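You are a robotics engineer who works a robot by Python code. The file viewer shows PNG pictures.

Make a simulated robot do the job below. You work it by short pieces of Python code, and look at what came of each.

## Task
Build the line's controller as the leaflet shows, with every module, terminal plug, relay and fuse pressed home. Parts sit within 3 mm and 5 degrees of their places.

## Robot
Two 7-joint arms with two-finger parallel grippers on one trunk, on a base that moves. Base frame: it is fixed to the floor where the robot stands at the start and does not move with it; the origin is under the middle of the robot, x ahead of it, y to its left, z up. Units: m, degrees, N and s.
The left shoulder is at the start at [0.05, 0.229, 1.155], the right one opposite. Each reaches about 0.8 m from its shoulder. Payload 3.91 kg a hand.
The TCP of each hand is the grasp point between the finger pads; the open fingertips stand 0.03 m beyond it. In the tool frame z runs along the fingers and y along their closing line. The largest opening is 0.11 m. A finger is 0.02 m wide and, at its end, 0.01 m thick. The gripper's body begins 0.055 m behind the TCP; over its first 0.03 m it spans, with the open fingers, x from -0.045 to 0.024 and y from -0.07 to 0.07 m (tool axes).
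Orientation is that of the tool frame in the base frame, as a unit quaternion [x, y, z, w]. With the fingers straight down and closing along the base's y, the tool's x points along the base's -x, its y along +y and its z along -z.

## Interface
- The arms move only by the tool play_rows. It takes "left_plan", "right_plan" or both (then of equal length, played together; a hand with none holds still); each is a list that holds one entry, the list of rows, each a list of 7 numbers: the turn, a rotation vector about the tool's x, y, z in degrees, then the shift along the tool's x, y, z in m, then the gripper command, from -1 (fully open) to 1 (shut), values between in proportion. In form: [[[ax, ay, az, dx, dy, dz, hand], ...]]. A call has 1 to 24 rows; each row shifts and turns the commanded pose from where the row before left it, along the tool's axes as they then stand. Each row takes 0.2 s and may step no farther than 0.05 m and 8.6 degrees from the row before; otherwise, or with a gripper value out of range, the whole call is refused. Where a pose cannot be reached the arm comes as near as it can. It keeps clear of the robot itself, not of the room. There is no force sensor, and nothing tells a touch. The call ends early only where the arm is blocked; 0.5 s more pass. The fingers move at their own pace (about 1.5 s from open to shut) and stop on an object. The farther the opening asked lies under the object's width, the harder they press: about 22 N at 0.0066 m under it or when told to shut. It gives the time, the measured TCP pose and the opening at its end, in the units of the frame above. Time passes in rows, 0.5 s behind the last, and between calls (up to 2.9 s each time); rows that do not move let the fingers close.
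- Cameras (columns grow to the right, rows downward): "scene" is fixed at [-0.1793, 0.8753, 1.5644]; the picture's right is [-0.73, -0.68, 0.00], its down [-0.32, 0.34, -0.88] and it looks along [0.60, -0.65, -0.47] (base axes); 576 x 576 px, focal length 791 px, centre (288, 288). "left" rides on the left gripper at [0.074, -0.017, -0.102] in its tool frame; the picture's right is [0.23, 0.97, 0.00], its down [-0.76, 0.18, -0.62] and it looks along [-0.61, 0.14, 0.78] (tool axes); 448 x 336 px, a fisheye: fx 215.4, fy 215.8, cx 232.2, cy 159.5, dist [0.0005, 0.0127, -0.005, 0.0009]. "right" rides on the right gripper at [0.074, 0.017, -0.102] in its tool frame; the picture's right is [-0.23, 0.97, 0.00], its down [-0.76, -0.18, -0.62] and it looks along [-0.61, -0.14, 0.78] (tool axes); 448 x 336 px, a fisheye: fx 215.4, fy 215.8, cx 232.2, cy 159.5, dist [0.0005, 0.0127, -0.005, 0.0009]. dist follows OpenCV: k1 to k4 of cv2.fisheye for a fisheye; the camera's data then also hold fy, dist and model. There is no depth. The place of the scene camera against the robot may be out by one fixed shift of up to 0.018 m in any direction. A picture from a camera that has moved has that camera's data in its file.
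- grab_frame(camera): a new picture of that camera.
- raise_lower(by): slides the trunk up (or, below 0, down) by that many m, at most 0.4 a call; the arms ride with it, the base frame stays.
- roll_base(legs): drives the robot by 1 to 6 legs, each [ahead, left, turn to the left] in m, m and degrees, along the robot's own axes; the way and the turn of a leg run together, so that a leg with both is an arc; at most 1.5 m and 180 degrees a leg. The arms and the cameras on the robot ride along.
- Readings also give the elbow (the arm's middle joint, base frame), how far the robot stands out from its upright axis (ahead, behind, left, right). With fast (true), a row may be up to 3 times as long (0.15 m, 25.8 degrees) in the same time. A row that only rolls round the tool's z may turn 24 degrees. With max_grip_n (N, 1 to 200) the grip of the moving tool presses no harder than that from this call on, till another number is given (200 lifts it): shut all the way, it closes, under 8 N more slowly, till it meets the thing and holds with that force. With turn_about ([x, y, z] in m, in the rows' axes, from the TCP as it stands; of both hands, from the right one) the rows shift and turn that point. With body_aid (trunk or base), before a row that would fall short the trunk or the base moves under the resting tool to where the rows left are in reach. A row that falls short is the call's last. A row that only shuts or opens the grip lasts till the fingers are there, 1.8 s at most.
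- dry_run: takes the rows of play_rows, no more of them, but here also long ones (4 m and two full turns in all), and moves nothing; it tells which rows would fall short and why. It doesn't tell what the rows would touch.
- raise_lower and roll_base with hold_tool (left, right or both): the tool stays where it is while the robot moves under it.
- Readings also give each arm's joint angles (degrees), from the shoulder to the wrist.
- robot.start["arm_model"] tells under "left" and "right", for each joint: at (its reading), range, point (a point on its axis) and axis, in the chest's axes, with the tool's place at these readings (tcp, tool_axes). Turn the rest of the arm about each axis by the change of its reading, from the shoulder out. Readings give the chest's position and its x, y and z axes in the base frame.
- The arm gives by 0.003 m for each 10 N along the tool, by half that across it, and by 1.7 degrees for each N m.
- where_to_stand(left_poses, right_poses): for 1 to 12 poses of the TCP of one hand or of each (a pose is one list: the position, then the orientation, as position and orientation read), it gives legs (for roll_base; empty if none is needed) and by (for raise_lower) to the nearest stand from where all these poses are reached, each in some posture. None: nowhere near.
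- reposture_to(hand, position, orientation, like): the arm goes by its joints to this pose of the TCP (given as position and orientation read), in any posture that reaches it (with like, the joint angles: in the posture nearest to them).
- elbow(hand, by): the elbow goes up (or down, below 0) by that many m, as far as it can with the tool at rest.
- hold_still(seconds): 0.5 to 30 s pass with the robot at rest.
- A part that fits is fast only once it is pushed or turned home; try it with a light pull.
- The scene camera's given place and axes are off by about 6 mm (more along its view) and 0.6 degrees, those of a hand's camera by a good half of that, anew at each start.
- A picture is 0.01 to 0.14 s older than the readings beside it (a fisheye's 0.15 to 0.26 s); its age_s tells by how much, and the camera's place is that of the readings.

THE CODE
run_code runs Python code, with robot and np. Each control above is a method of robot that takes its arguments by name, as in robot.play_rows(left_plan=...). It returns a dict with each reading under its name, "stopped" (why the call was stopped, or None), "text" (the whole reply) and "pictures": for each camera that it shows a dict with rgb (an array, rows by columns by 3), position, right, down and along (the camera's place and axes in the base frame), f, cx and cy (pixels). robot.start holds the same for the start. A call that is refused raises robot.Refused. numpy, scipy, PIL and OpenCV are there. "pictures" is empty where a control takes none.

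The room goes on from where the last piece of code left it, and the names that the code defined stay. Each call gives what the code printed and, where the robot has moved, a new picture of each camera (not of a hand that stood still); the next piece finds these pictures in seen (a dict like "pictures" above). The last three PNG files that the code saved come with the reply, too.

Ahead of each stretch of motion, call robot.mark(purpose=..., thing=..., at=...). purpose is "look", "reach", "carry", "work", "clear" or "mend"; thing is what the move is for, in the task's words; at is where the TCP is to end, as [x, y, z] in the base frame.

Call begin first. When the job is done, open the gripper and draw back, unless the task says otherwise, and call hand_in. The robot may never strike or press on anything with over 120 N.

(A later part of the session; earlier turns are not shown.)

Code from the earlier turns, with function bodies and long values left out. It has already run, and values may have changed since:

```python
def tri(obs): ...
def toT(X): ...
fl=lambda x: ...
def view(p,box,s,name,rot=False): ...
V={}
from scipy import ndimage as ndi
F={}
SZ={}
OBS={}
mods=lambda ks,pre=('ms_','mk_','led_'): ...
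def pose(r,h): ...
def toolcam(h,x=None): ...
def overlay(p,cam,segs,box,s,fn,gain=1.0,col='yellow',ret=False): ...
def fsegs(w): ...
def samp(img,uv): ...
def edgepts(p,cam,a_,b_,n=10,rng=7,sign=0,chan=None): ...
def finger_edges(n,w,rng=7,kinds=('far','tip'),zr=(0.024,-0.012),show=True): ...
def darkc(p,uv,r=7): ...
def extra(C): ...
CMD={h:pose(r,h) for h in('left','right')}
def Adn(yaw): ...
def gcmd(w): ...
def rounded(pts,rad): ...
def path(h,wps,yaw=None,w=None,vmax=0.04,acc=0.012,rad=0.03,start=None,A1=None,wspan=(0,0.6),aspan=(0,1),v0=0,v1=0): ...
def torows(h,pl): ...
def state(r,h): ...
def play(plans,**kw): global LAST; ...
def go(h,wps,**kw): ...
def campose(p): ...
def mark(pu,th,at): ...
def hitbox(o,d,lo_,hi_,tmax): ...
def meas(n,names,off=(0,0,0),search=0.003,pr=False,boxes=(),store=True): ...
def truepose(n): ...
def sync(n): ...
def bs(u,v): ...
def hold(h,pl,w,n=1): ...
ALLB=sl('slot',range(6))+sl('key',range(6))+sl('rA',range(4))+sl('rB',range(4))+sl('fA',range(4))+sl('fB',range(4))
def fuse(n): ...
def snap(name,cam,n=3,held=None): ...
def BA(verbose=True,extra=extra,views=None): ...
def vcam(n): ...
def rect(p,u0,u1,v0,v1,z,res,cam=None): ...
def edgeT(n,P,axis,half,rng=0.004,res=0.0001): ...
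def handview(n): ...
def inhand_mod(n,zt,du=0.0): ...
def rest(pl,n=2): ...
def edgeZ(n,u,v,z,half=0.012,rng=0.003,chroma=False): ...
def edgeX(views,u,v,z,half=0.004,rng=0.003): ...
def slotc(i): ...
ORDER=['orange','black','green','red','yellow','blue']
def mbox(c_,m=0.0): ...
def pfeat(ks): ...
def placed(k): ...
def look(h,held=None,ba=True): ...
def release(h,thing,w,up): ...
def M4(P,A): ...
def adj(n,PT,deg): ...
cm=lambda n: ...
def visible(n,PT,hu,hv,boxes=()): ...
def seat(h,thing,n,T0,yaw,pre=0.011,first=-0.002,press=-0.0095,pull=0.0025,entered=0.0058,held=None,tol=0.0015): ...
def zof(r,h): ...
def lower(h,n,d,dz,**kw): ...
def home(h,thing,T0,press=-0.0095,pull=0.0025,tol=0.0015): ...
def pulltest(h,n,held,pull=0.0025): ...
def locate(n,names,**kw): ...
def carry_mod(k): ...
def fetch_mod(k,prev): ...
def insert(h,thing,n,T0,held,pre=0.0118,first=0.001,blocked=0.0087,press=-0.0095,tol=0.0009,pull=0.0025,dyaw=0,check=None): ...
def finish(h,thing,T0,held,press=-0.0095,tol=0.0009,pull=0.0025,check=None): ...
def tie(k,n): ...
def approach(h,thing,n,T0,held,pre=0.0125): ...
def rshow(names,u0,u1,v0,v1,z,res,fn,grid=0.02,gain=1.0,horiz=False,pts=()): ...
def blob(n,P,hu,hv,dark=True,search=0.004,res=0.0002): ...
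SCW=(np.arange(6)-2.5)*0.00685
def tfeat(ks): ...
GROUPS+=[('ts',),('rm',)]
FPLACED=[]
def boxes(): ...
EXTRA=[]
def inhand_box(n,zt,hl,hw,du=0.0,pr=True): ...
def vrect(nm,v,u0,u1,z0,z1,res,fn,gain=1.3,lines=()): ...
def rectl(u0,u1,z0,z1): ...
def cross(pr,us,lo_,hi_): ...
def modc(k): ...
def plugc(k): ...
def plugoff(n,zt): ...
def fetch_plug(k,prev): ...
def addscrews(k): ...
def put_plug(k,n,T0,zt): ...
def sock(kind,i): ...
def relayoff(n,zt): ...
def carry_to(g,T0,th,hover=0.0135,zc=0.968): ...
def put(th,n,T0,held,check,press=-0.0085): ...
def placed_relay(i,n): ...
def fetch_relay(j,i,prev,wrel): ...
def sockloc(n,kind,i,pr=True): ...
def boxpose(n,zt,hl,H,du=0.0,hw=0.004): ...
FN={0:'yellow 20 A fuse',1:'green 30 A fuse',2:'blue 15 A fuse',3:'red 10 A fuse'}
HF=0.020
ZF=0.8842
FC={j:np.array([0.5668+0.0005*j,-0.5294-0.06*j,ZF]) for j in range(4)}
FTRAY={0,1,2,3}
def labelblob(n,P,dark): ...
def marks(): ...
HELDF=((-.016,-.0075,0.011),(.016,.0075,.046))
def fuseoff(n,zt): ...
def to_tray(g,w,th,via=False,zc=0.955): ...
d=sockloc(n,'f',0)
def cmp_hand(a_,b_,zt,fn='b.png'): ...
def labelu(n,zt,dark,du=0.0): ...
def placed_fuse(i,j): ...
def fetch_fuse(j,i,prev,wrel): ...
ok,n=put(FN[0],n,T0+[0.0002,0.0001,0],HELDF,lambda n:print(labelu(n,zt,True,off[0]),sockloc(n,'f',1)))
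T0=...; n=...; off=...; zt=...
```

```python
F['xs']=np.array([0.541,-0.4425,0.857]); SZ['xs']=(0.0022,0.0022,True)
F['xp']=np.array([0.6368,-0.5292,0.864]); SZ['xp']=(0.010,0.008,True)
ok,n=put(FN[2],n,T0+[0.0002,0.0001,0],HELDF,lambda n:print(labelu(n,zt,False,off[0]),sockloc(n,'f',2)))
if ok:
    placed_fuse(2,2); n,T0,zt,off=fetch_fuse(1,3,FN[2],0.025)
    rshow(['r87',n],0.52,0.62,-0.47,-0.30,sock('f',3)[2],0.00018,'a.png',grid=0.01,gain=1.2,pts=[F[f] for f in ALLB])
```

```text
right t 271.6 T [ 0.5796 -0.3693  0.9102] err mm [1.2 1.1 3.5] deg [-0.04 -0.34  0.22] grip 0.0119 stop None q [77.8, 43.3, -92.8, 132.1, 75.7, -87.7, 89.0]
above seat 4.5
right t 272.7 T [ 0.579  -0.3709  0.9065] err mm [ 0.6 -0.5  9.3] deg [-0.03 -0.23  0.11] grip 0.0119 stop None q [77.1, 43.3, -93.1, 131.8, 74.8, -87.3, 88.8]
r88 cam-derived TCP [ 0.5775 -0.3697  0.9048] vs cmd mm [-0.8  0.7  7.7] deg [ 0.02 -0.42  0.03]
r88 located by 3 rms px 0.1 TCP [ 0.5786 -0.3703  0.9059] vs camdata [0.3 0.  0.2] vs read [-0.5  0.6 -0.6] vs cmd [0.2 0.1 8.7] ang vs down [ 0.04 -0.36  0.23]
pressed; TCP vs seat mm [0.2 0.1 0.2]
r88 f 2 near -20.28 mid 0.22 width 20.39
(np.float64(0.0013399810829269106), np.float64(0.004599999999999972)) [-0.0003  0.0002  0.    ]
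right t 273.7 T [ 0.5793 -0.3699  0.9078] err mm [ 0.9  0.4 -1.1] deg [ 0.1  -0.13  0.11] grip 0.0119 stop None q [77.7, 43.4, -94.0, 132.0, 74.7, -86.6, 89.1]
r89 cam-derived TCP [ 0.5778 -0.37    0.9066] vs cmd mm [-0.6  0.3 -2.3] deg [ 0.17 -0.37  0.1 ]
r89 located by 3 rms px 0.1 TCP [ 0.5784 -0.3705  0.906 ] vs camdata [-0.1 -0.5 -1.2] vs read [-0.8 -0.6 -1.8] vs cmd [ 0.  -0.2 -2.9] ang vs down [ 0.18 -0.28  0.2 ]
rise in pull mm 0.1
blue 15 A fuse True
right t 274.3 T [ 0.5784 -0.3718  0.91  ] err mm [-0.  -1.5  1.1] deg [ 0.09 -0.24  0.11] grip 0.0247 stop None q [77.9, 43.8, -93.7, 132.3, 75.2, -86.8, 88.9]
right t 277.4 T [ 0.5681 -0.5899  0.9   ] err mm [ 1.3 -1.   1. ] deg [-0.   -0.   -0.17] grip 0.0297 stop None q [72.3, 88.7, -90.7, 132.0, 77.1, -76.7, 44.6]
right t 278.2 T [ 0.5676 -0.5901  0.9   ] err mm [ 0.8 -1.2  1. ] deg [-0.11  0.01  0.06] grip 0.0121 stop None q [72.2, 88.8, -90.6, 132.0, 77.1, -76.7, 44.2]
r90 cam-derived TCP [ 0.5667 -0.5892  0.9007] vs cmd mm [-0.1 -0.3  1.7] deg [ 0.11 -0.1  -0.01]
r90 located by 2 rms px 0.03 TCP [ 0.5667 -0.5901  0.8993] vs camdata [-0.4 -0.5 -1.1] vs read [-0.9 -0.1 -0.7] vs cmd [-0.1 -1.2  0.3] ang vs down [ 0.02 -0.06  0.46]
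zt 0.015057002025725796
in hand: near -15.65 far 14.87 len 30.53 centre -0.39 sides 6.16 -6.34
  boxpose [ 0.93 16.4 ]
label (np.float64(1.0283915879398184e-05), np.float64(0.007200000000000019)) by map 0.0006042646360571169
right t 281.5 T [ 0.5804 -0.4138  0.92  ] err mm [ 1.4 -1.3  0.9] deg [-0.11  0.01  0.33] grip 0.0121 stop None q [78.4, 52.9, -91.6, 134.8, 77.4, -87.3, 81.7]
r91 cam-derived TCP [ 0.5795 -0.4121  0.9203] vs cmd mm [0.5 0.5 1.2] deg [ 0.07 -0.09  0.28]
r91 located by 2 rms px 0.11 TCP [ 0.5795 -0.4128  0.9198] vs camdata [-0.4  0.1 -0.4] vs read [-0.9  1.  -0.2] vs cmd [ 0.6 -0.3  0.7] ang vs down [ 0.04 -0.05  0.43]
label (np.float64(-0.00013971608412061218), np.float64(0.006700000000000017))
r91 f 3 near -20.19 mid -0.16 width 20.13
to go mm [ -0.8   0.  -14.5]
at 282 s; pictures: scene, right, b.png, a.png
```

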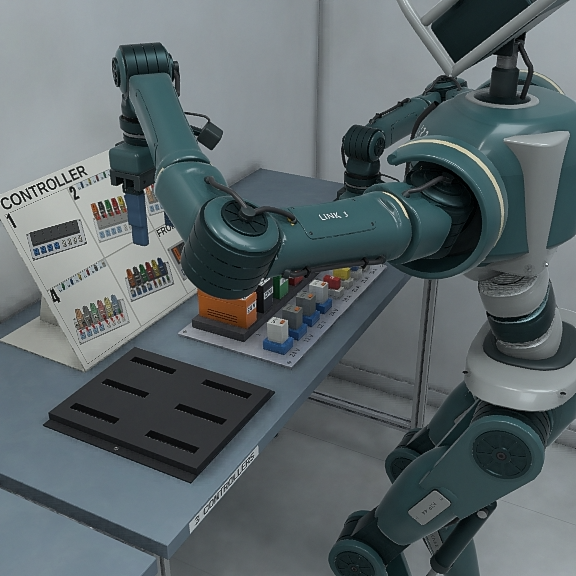

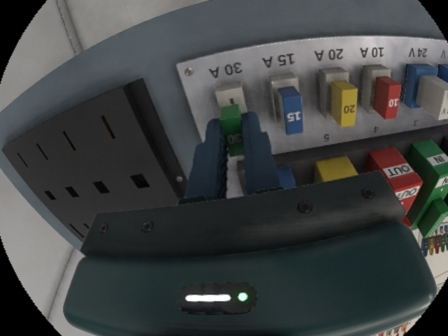

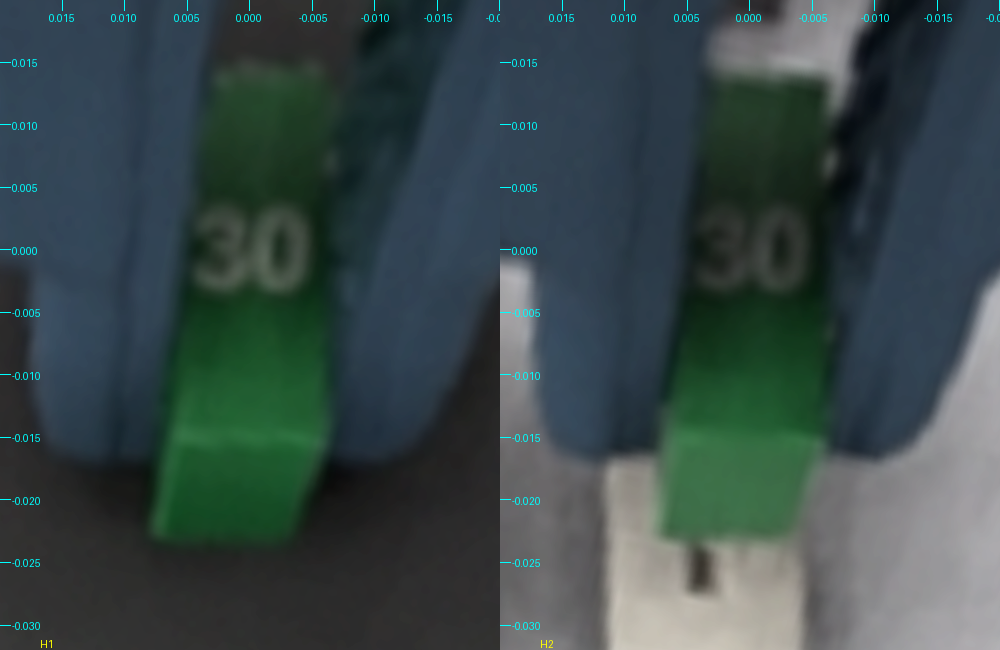

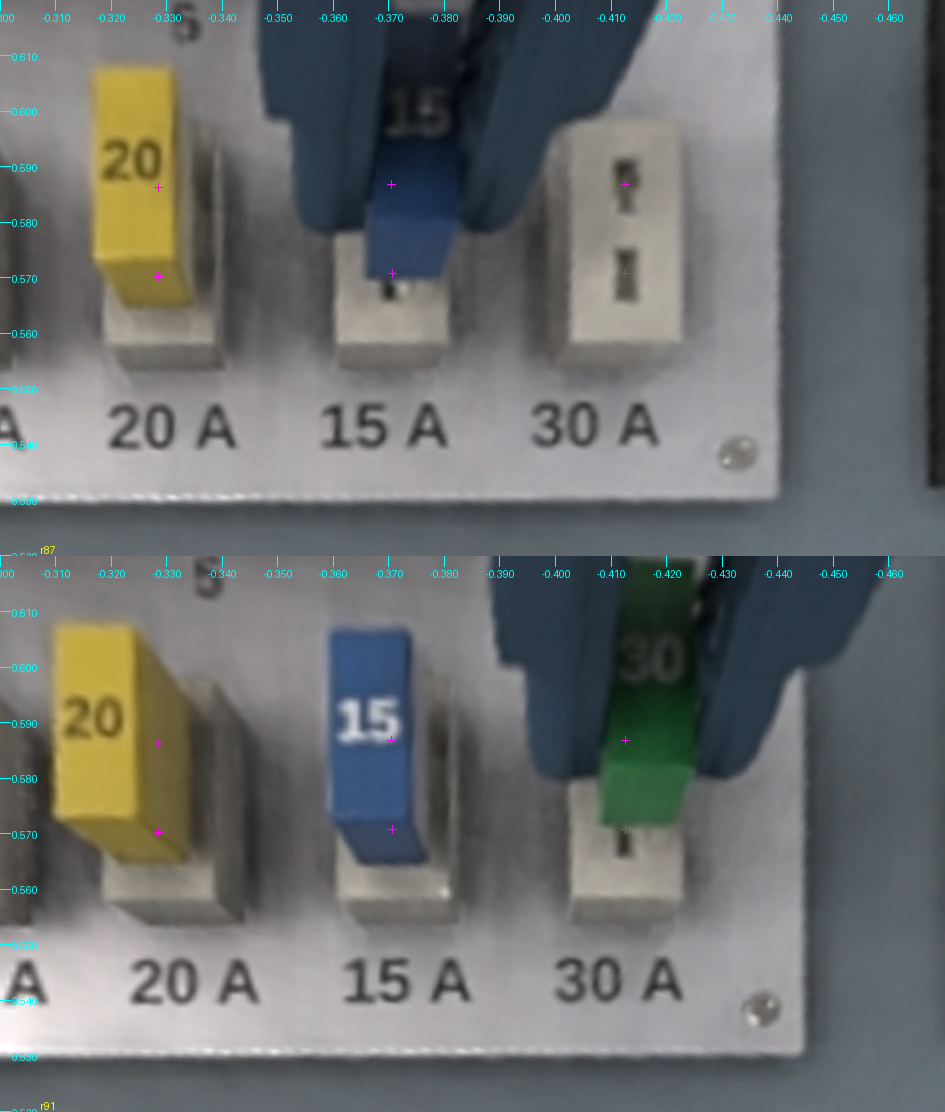

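```python
ok,n=put(FN[1],n,T0+[0.0002,0.0001,0],HELDF,lambda n:print(labelu(n,zt,False,off[0]),sockloc(n,'f',3)))
```

```text
right t 283.0 T [ 0.5784 -0.4124  0.9098] err mm [-0.6  0.2  3.2] deg [-0.26 -0.2   0.45] grip 0.0121 stop None q [77.0, 52.7, -92.4, 134.5, 75.3, -86.6, 81.9]
above seat 4.2
right t 284.0 T [ 0.5785 -0.4128  0.9067] err mm [-0.5 -0.2  9.6] deg [-0.03 -0.23  0.33] grip 0.0121 stop None q [76.4, 52.6, -92.7, 134.1, 74.6, -86.2, 81.7]
r92 cam-derived TCP [ 0.5781 -0.4111  0.9074] vs cmd mm [-0.9  1.5 10.3] deg [-0.15 -0.2   0.46]
r92 located by 2 rms px 0.06 TCP [ 0.5784 -0.4124  0.9065] vs camdata [ 0.1 -0.5 -0.6] vs read [-0.1  0.4 -0.2] vs cmd [-0.6  0.2  9.4] ang vs down [-0.09 -0.21  0.55]
pressed; TCP vs seat mm [-0.6  0.2  0.9]
r92 f 3 near -20.32 mid -0.12 width 20.34
(np.float64(1.028391587938821e-05), np.float64(0.0070000000000000175)) [-0.0003 -0.0001  0.    ]
NOT HOME
green 30 A fuse False
at 284 s; pictures: scene, right
```

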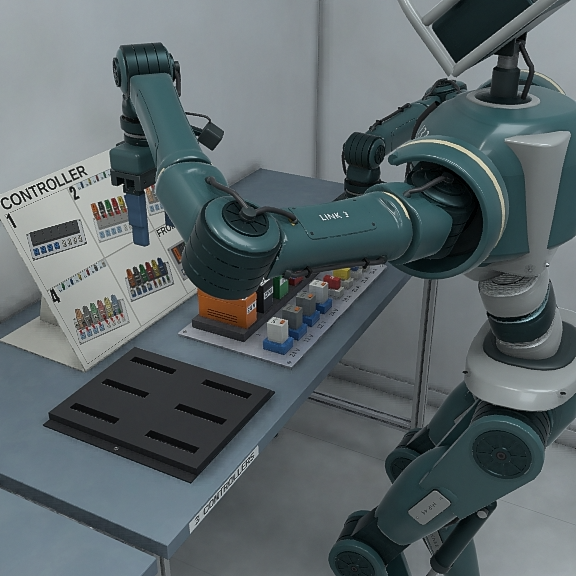

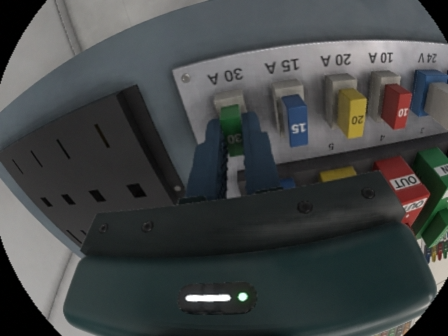

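```python
ok=pulltest('right',n,HELDF,0.003); print(ok); assert ok
placed_fuse(3,1)
P=toT(CMD['right'][0]); release('right',FN[1],0.025,1.04)
mark('clear',FN[1],(0.585,-0.33,1.05))
play({'right':rest(path('right',[(P[0],P[1],0.99),(0.585,-0.33,1.05)],w=0.11,wspan=(.35,1),rad=0.04,vmax=0.025,acc=0.007),3)})
n=look('right',None); snap('lE','left',5); locate('lE',marks(),boxes=boxes()); snap('scE','scene',5)
view(V[n],(120,0,448,220),4,'a.png',True); view(V['lE'],(0,0,180,110),7,'b.png',True); view(V['scE'],(180,250,390,375),6,'c.png')
```

```text
right t 284.9 T [ 0.5786 -0.4129  0.9068] err mm [-0.4 -0.3 -2.7] deg [-0.01 -0.11  0.33] grip 0.0121 stop None q [76.5, 52.8, -92.5, 134.4, 74.8, -86.3, 81.8]
r93 cam-derived TCP [ 0.5781 -0.4129  0.9071] vs cmd mm [-0.9 -0.3 -2.4] deg [-0.03 -0.1   0.28]
r93 located by 2 rms px 0.03 TCP [ 0.5784 -0.4126  0.9066] vs camdata [ 0.   0.4 -0.4] vs read [-0.2  0.4 -0.2] vs cmd [-0.7  0.  -2.9] ang vs down [-0.02 -0.11  0.46]
rise in pull mm 0.1
True
right t 285.5 T [ 0.58   -0.4123  0.9094] err mm [ 1.   0.3 -0.1] deg [ 0.1  -0.13  0.22] grip 0.025 stop None q [76.6, 52.8, -92.2, 134.4, 75.1, -86.4, 82.0]
right t 288.4 T [ 0.5849 -0.3298  1.0495] err mm [-0.1  0.2 -0.5] deg [-0.34  0.04  0.11] grip 0.1097 stop None q [94.3, 33.4, -80.1, 127.2, 100.3, -97.7, 94.6]
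r94 cam-derived TCP [ 0.5839 -0.3292  1.0497] vs cmd mm [-1.1  0.8 -0.3] deg [-0.2  -0.18  0.03]
r94 located by 20 rms px 0.3 TCP [ 0.5846 -0.3281  1.0494] vs camdata [ 0.2  1.5 -0.2] vs read [-0.3  1.8 -0.1] vs cmd [-0.4  1.9 -0.6] ang vs down [-0.25 -0.1   0.17]
lE cam-derived TCP [0.6578 0.1093 1.1488] vs cmd mm [-2.2 -0.7 -1.2] deg [-0.03 -0.06  0.06]
lE located by 14 rms px 0.15 TCP [0.6569 0.1101 1.1484] vs camdata [-1.2  0.6 -0.3] vs read [-1.4  0.4 -0.2] vs cmd [-3.1  0.1 -1.6] ang vs down [-0.04  0.03  0.11]
at 288 s; pictures: scene, right, a.png, b.png, c.png
```

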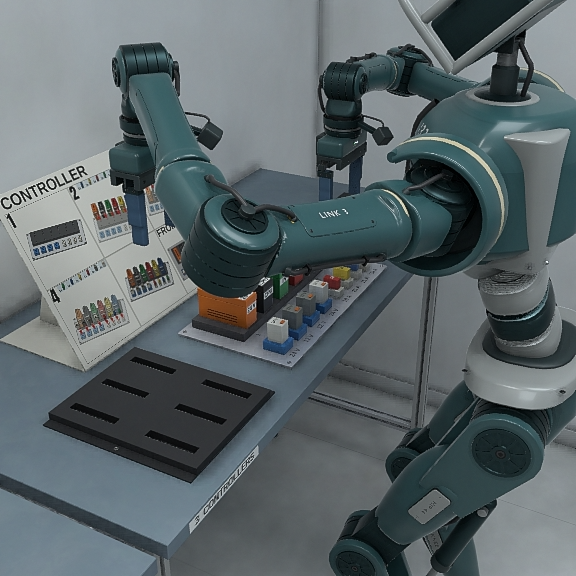

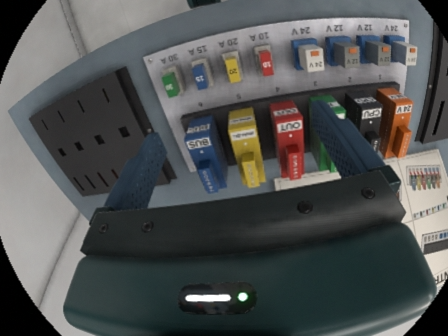

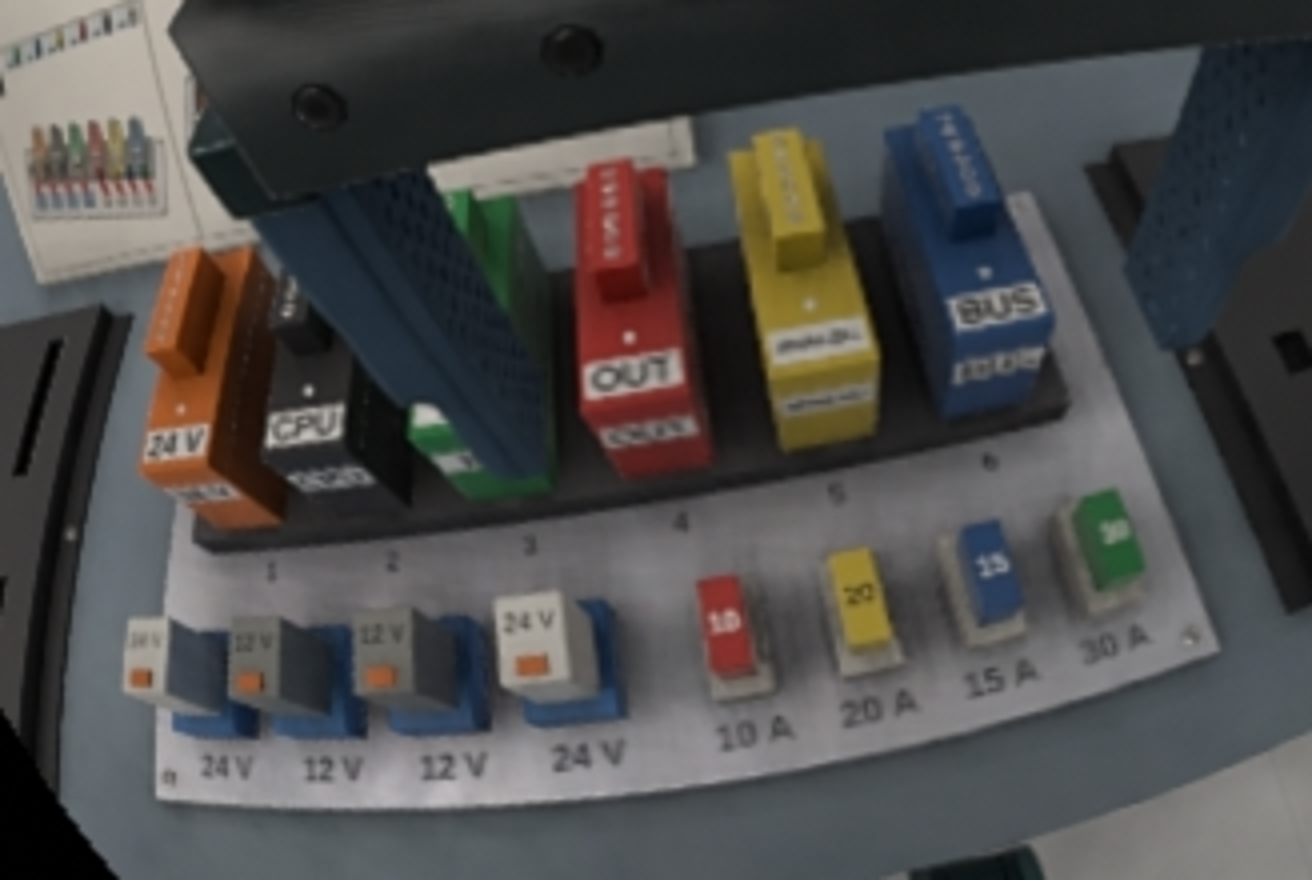

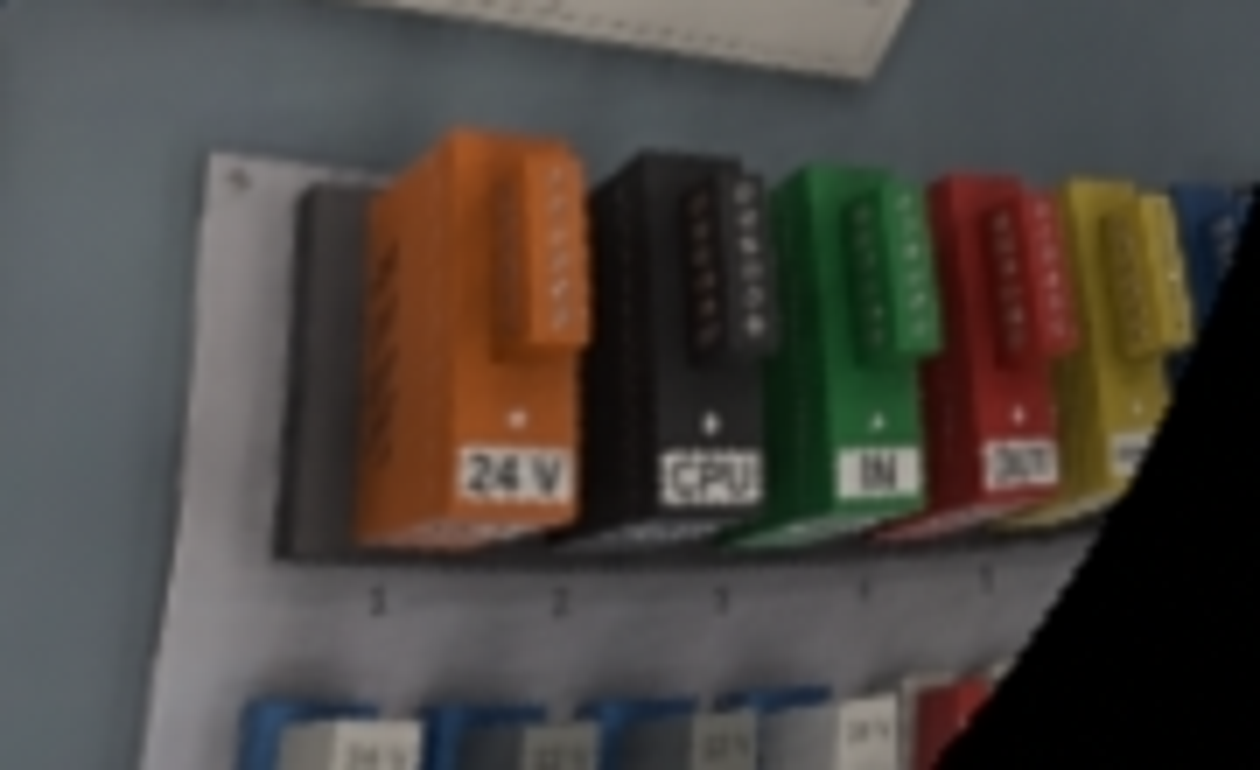

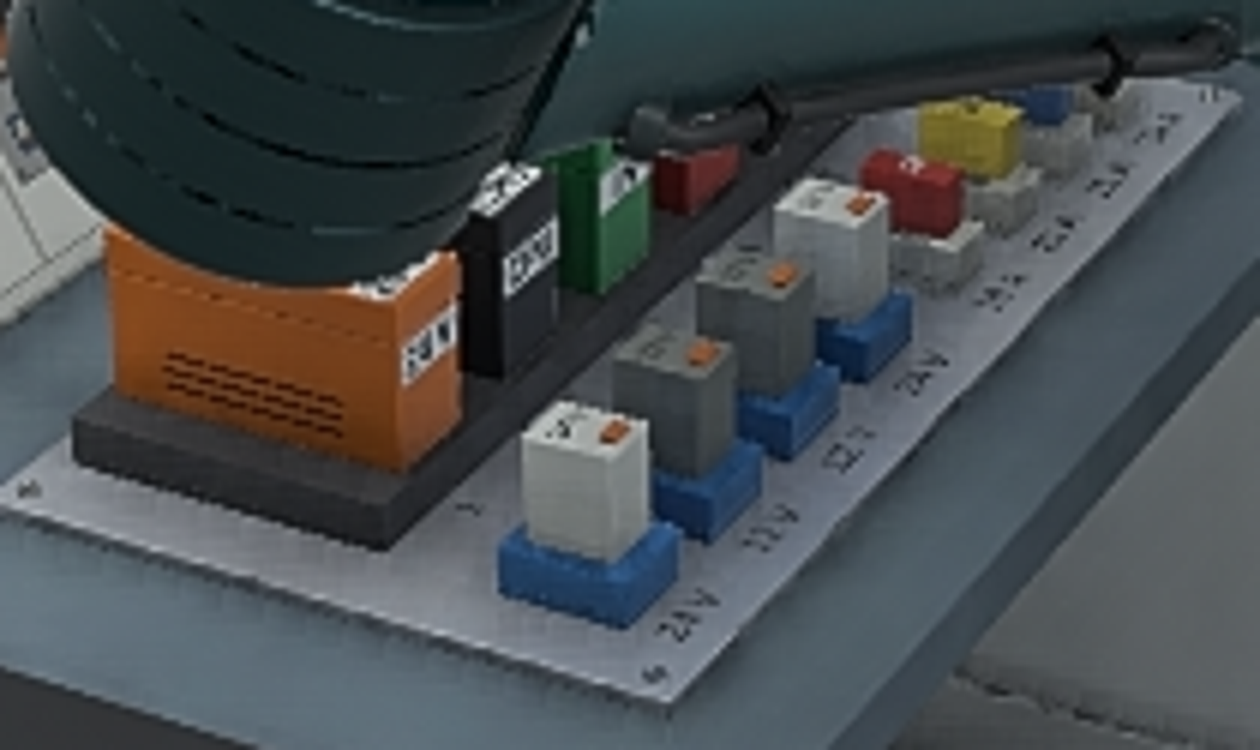

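```python
def tri2(f,views):
    ob=[]
    for m in views:
        try: uv,X,con=blob(m,F[f],*SZ[f],0.003)
        except Exception: continue
        ob.append((vcam(m),uv))
    X,r_=tri(ob); return toT(X),np.abs(r_).max()
for i in range(4):
    X,e=tri2('prm%d'%i,['r94','scE']); print('relay',i,np.round((X-sock('r',i))*1000,1),e)
for k in('orange','black','red','yellow'):
    X,e=tri2('pled_'+k,['r94','lE']); print('module',k,np.round((X-slotc(ORDER.index(k)))*1000,1),e)
for k,vs in(('orange',['r42','r46','lE']),('black',['r46','r50','lE']),('green',['r50','r54','lE']),('red',['r54','r58','lE'])):
    X,e=tri2('ps0_'+k,vs); print('plug',k,np.round((X-plugc(k)-[SCW[0],0,0])*1000,1),e)
for i,vs in((0,['r94','r83','r87']),(2,['r94','r91','r92'])):
    X,e=tri2('pfl%d'%i,vs); print('fuse',i,np.round((X-sock('f',i))*1000,1),e)
for i in range(4):
    c_=sock('f',i)+[0,0,HF]; print('fuse',i,'top centre',np.round([((edgeT('r94',c_+[.015,0,0],0,.003,.002)+edgeT('r94',c_-[.015,0,0],0,.003,.002))/2-c_[0])*1000,((edgeT('r94',c_+[.009,.0065,0],1,.003,.002)+edgeT('r94',c_+[.009,-.0065,0],1,.003,.002))/2-c_[1])*1000],1))
view(V['r58'],(310,135,448,215),8,'a.png',True); view(V['l4'],(0,105,190,260),6,'b.png',True)
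rshow(['r94'],0.54,0.75,-0.45,-0.05,0.8905,0.0003,'c.png',gain=1.2)
```

```text
relay 0 [-8.2  0.3 36.3] 0.1
relay 1 [-9.   0.5 35.6] 0.1
relay 2 [-8.5 -0.3 35.9] 0.1
relay 3 [-8.8 -0.4 35.8] 0.1
module orange [-24.6   0.4   1.1] 0.1
module black [-24.4   0.2   0.6] 0.0
module red [-24.   -0.    0.8] 0.0
module yellow [-24.   -0.2   0.7] 0.2
plug orange [ 1.   0.4 -0. ] 0.4
plug black [1.2 0.2 0. ] 0.1
plug green [ 1.2 -0.   0.1] 0.1
plug red [ 0.8  0.4 -0.4] 0.1
fuse 0 [ 0.1 -0.3 20.8] 0.2
fuse 2 [-0.1 -0.4 21.4] 0.0
fuse 0 top centre [ 0.1 -0. ]
fuse 1 top centre [0.3 0.2]
fuse 2 top centre [-0.6  0.4]
fuse 3 top centre [-0.2  0.6]
at 288 s; pictures: a.png, b.png, c.png
```

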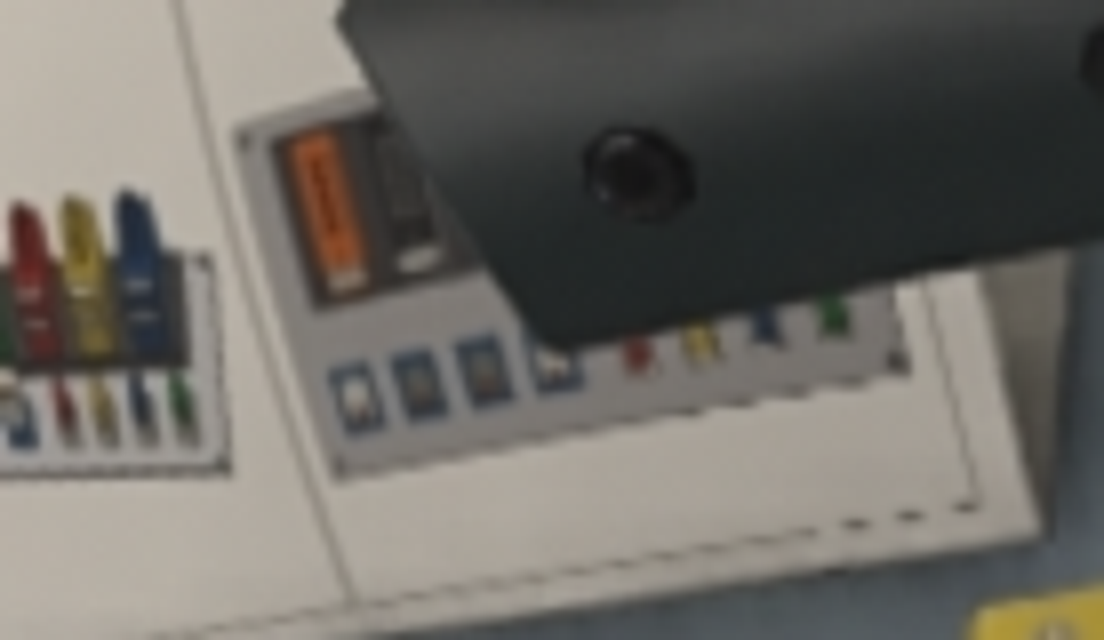

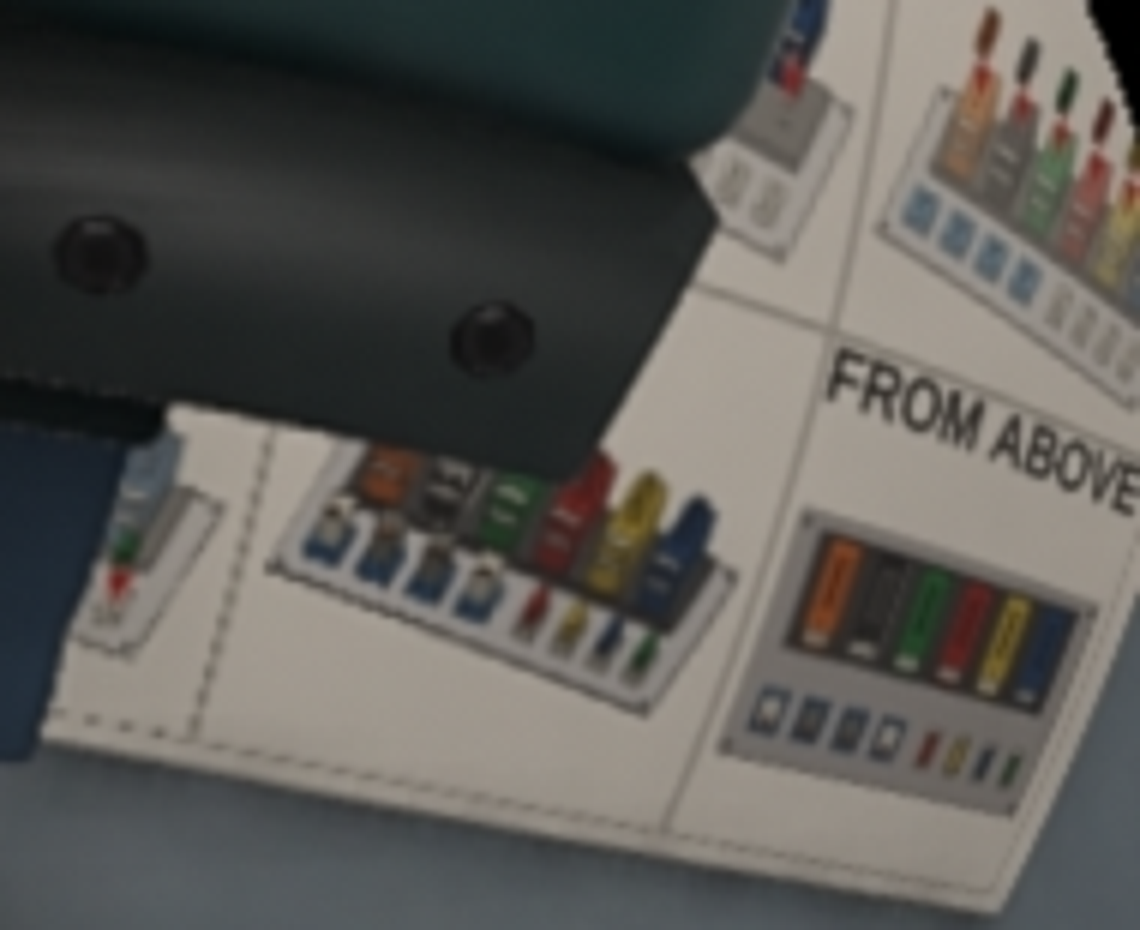

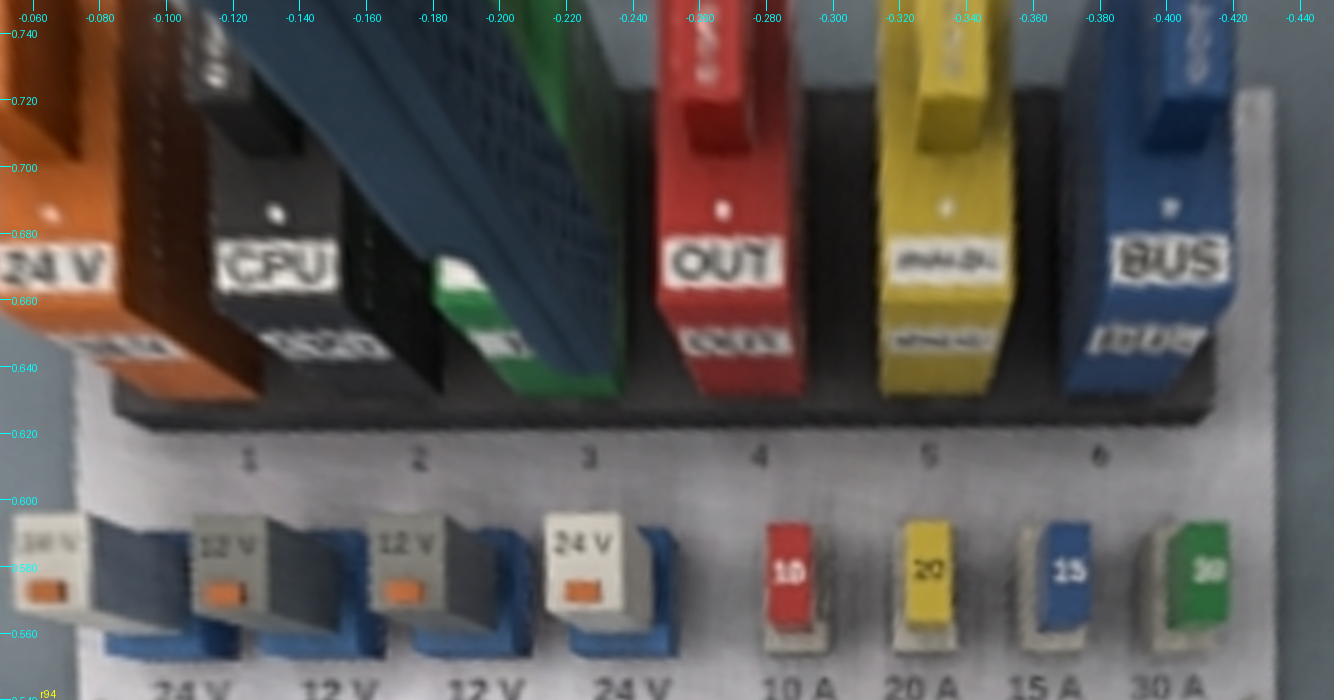

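Request:
hand_in()

```text
Handed in.
```

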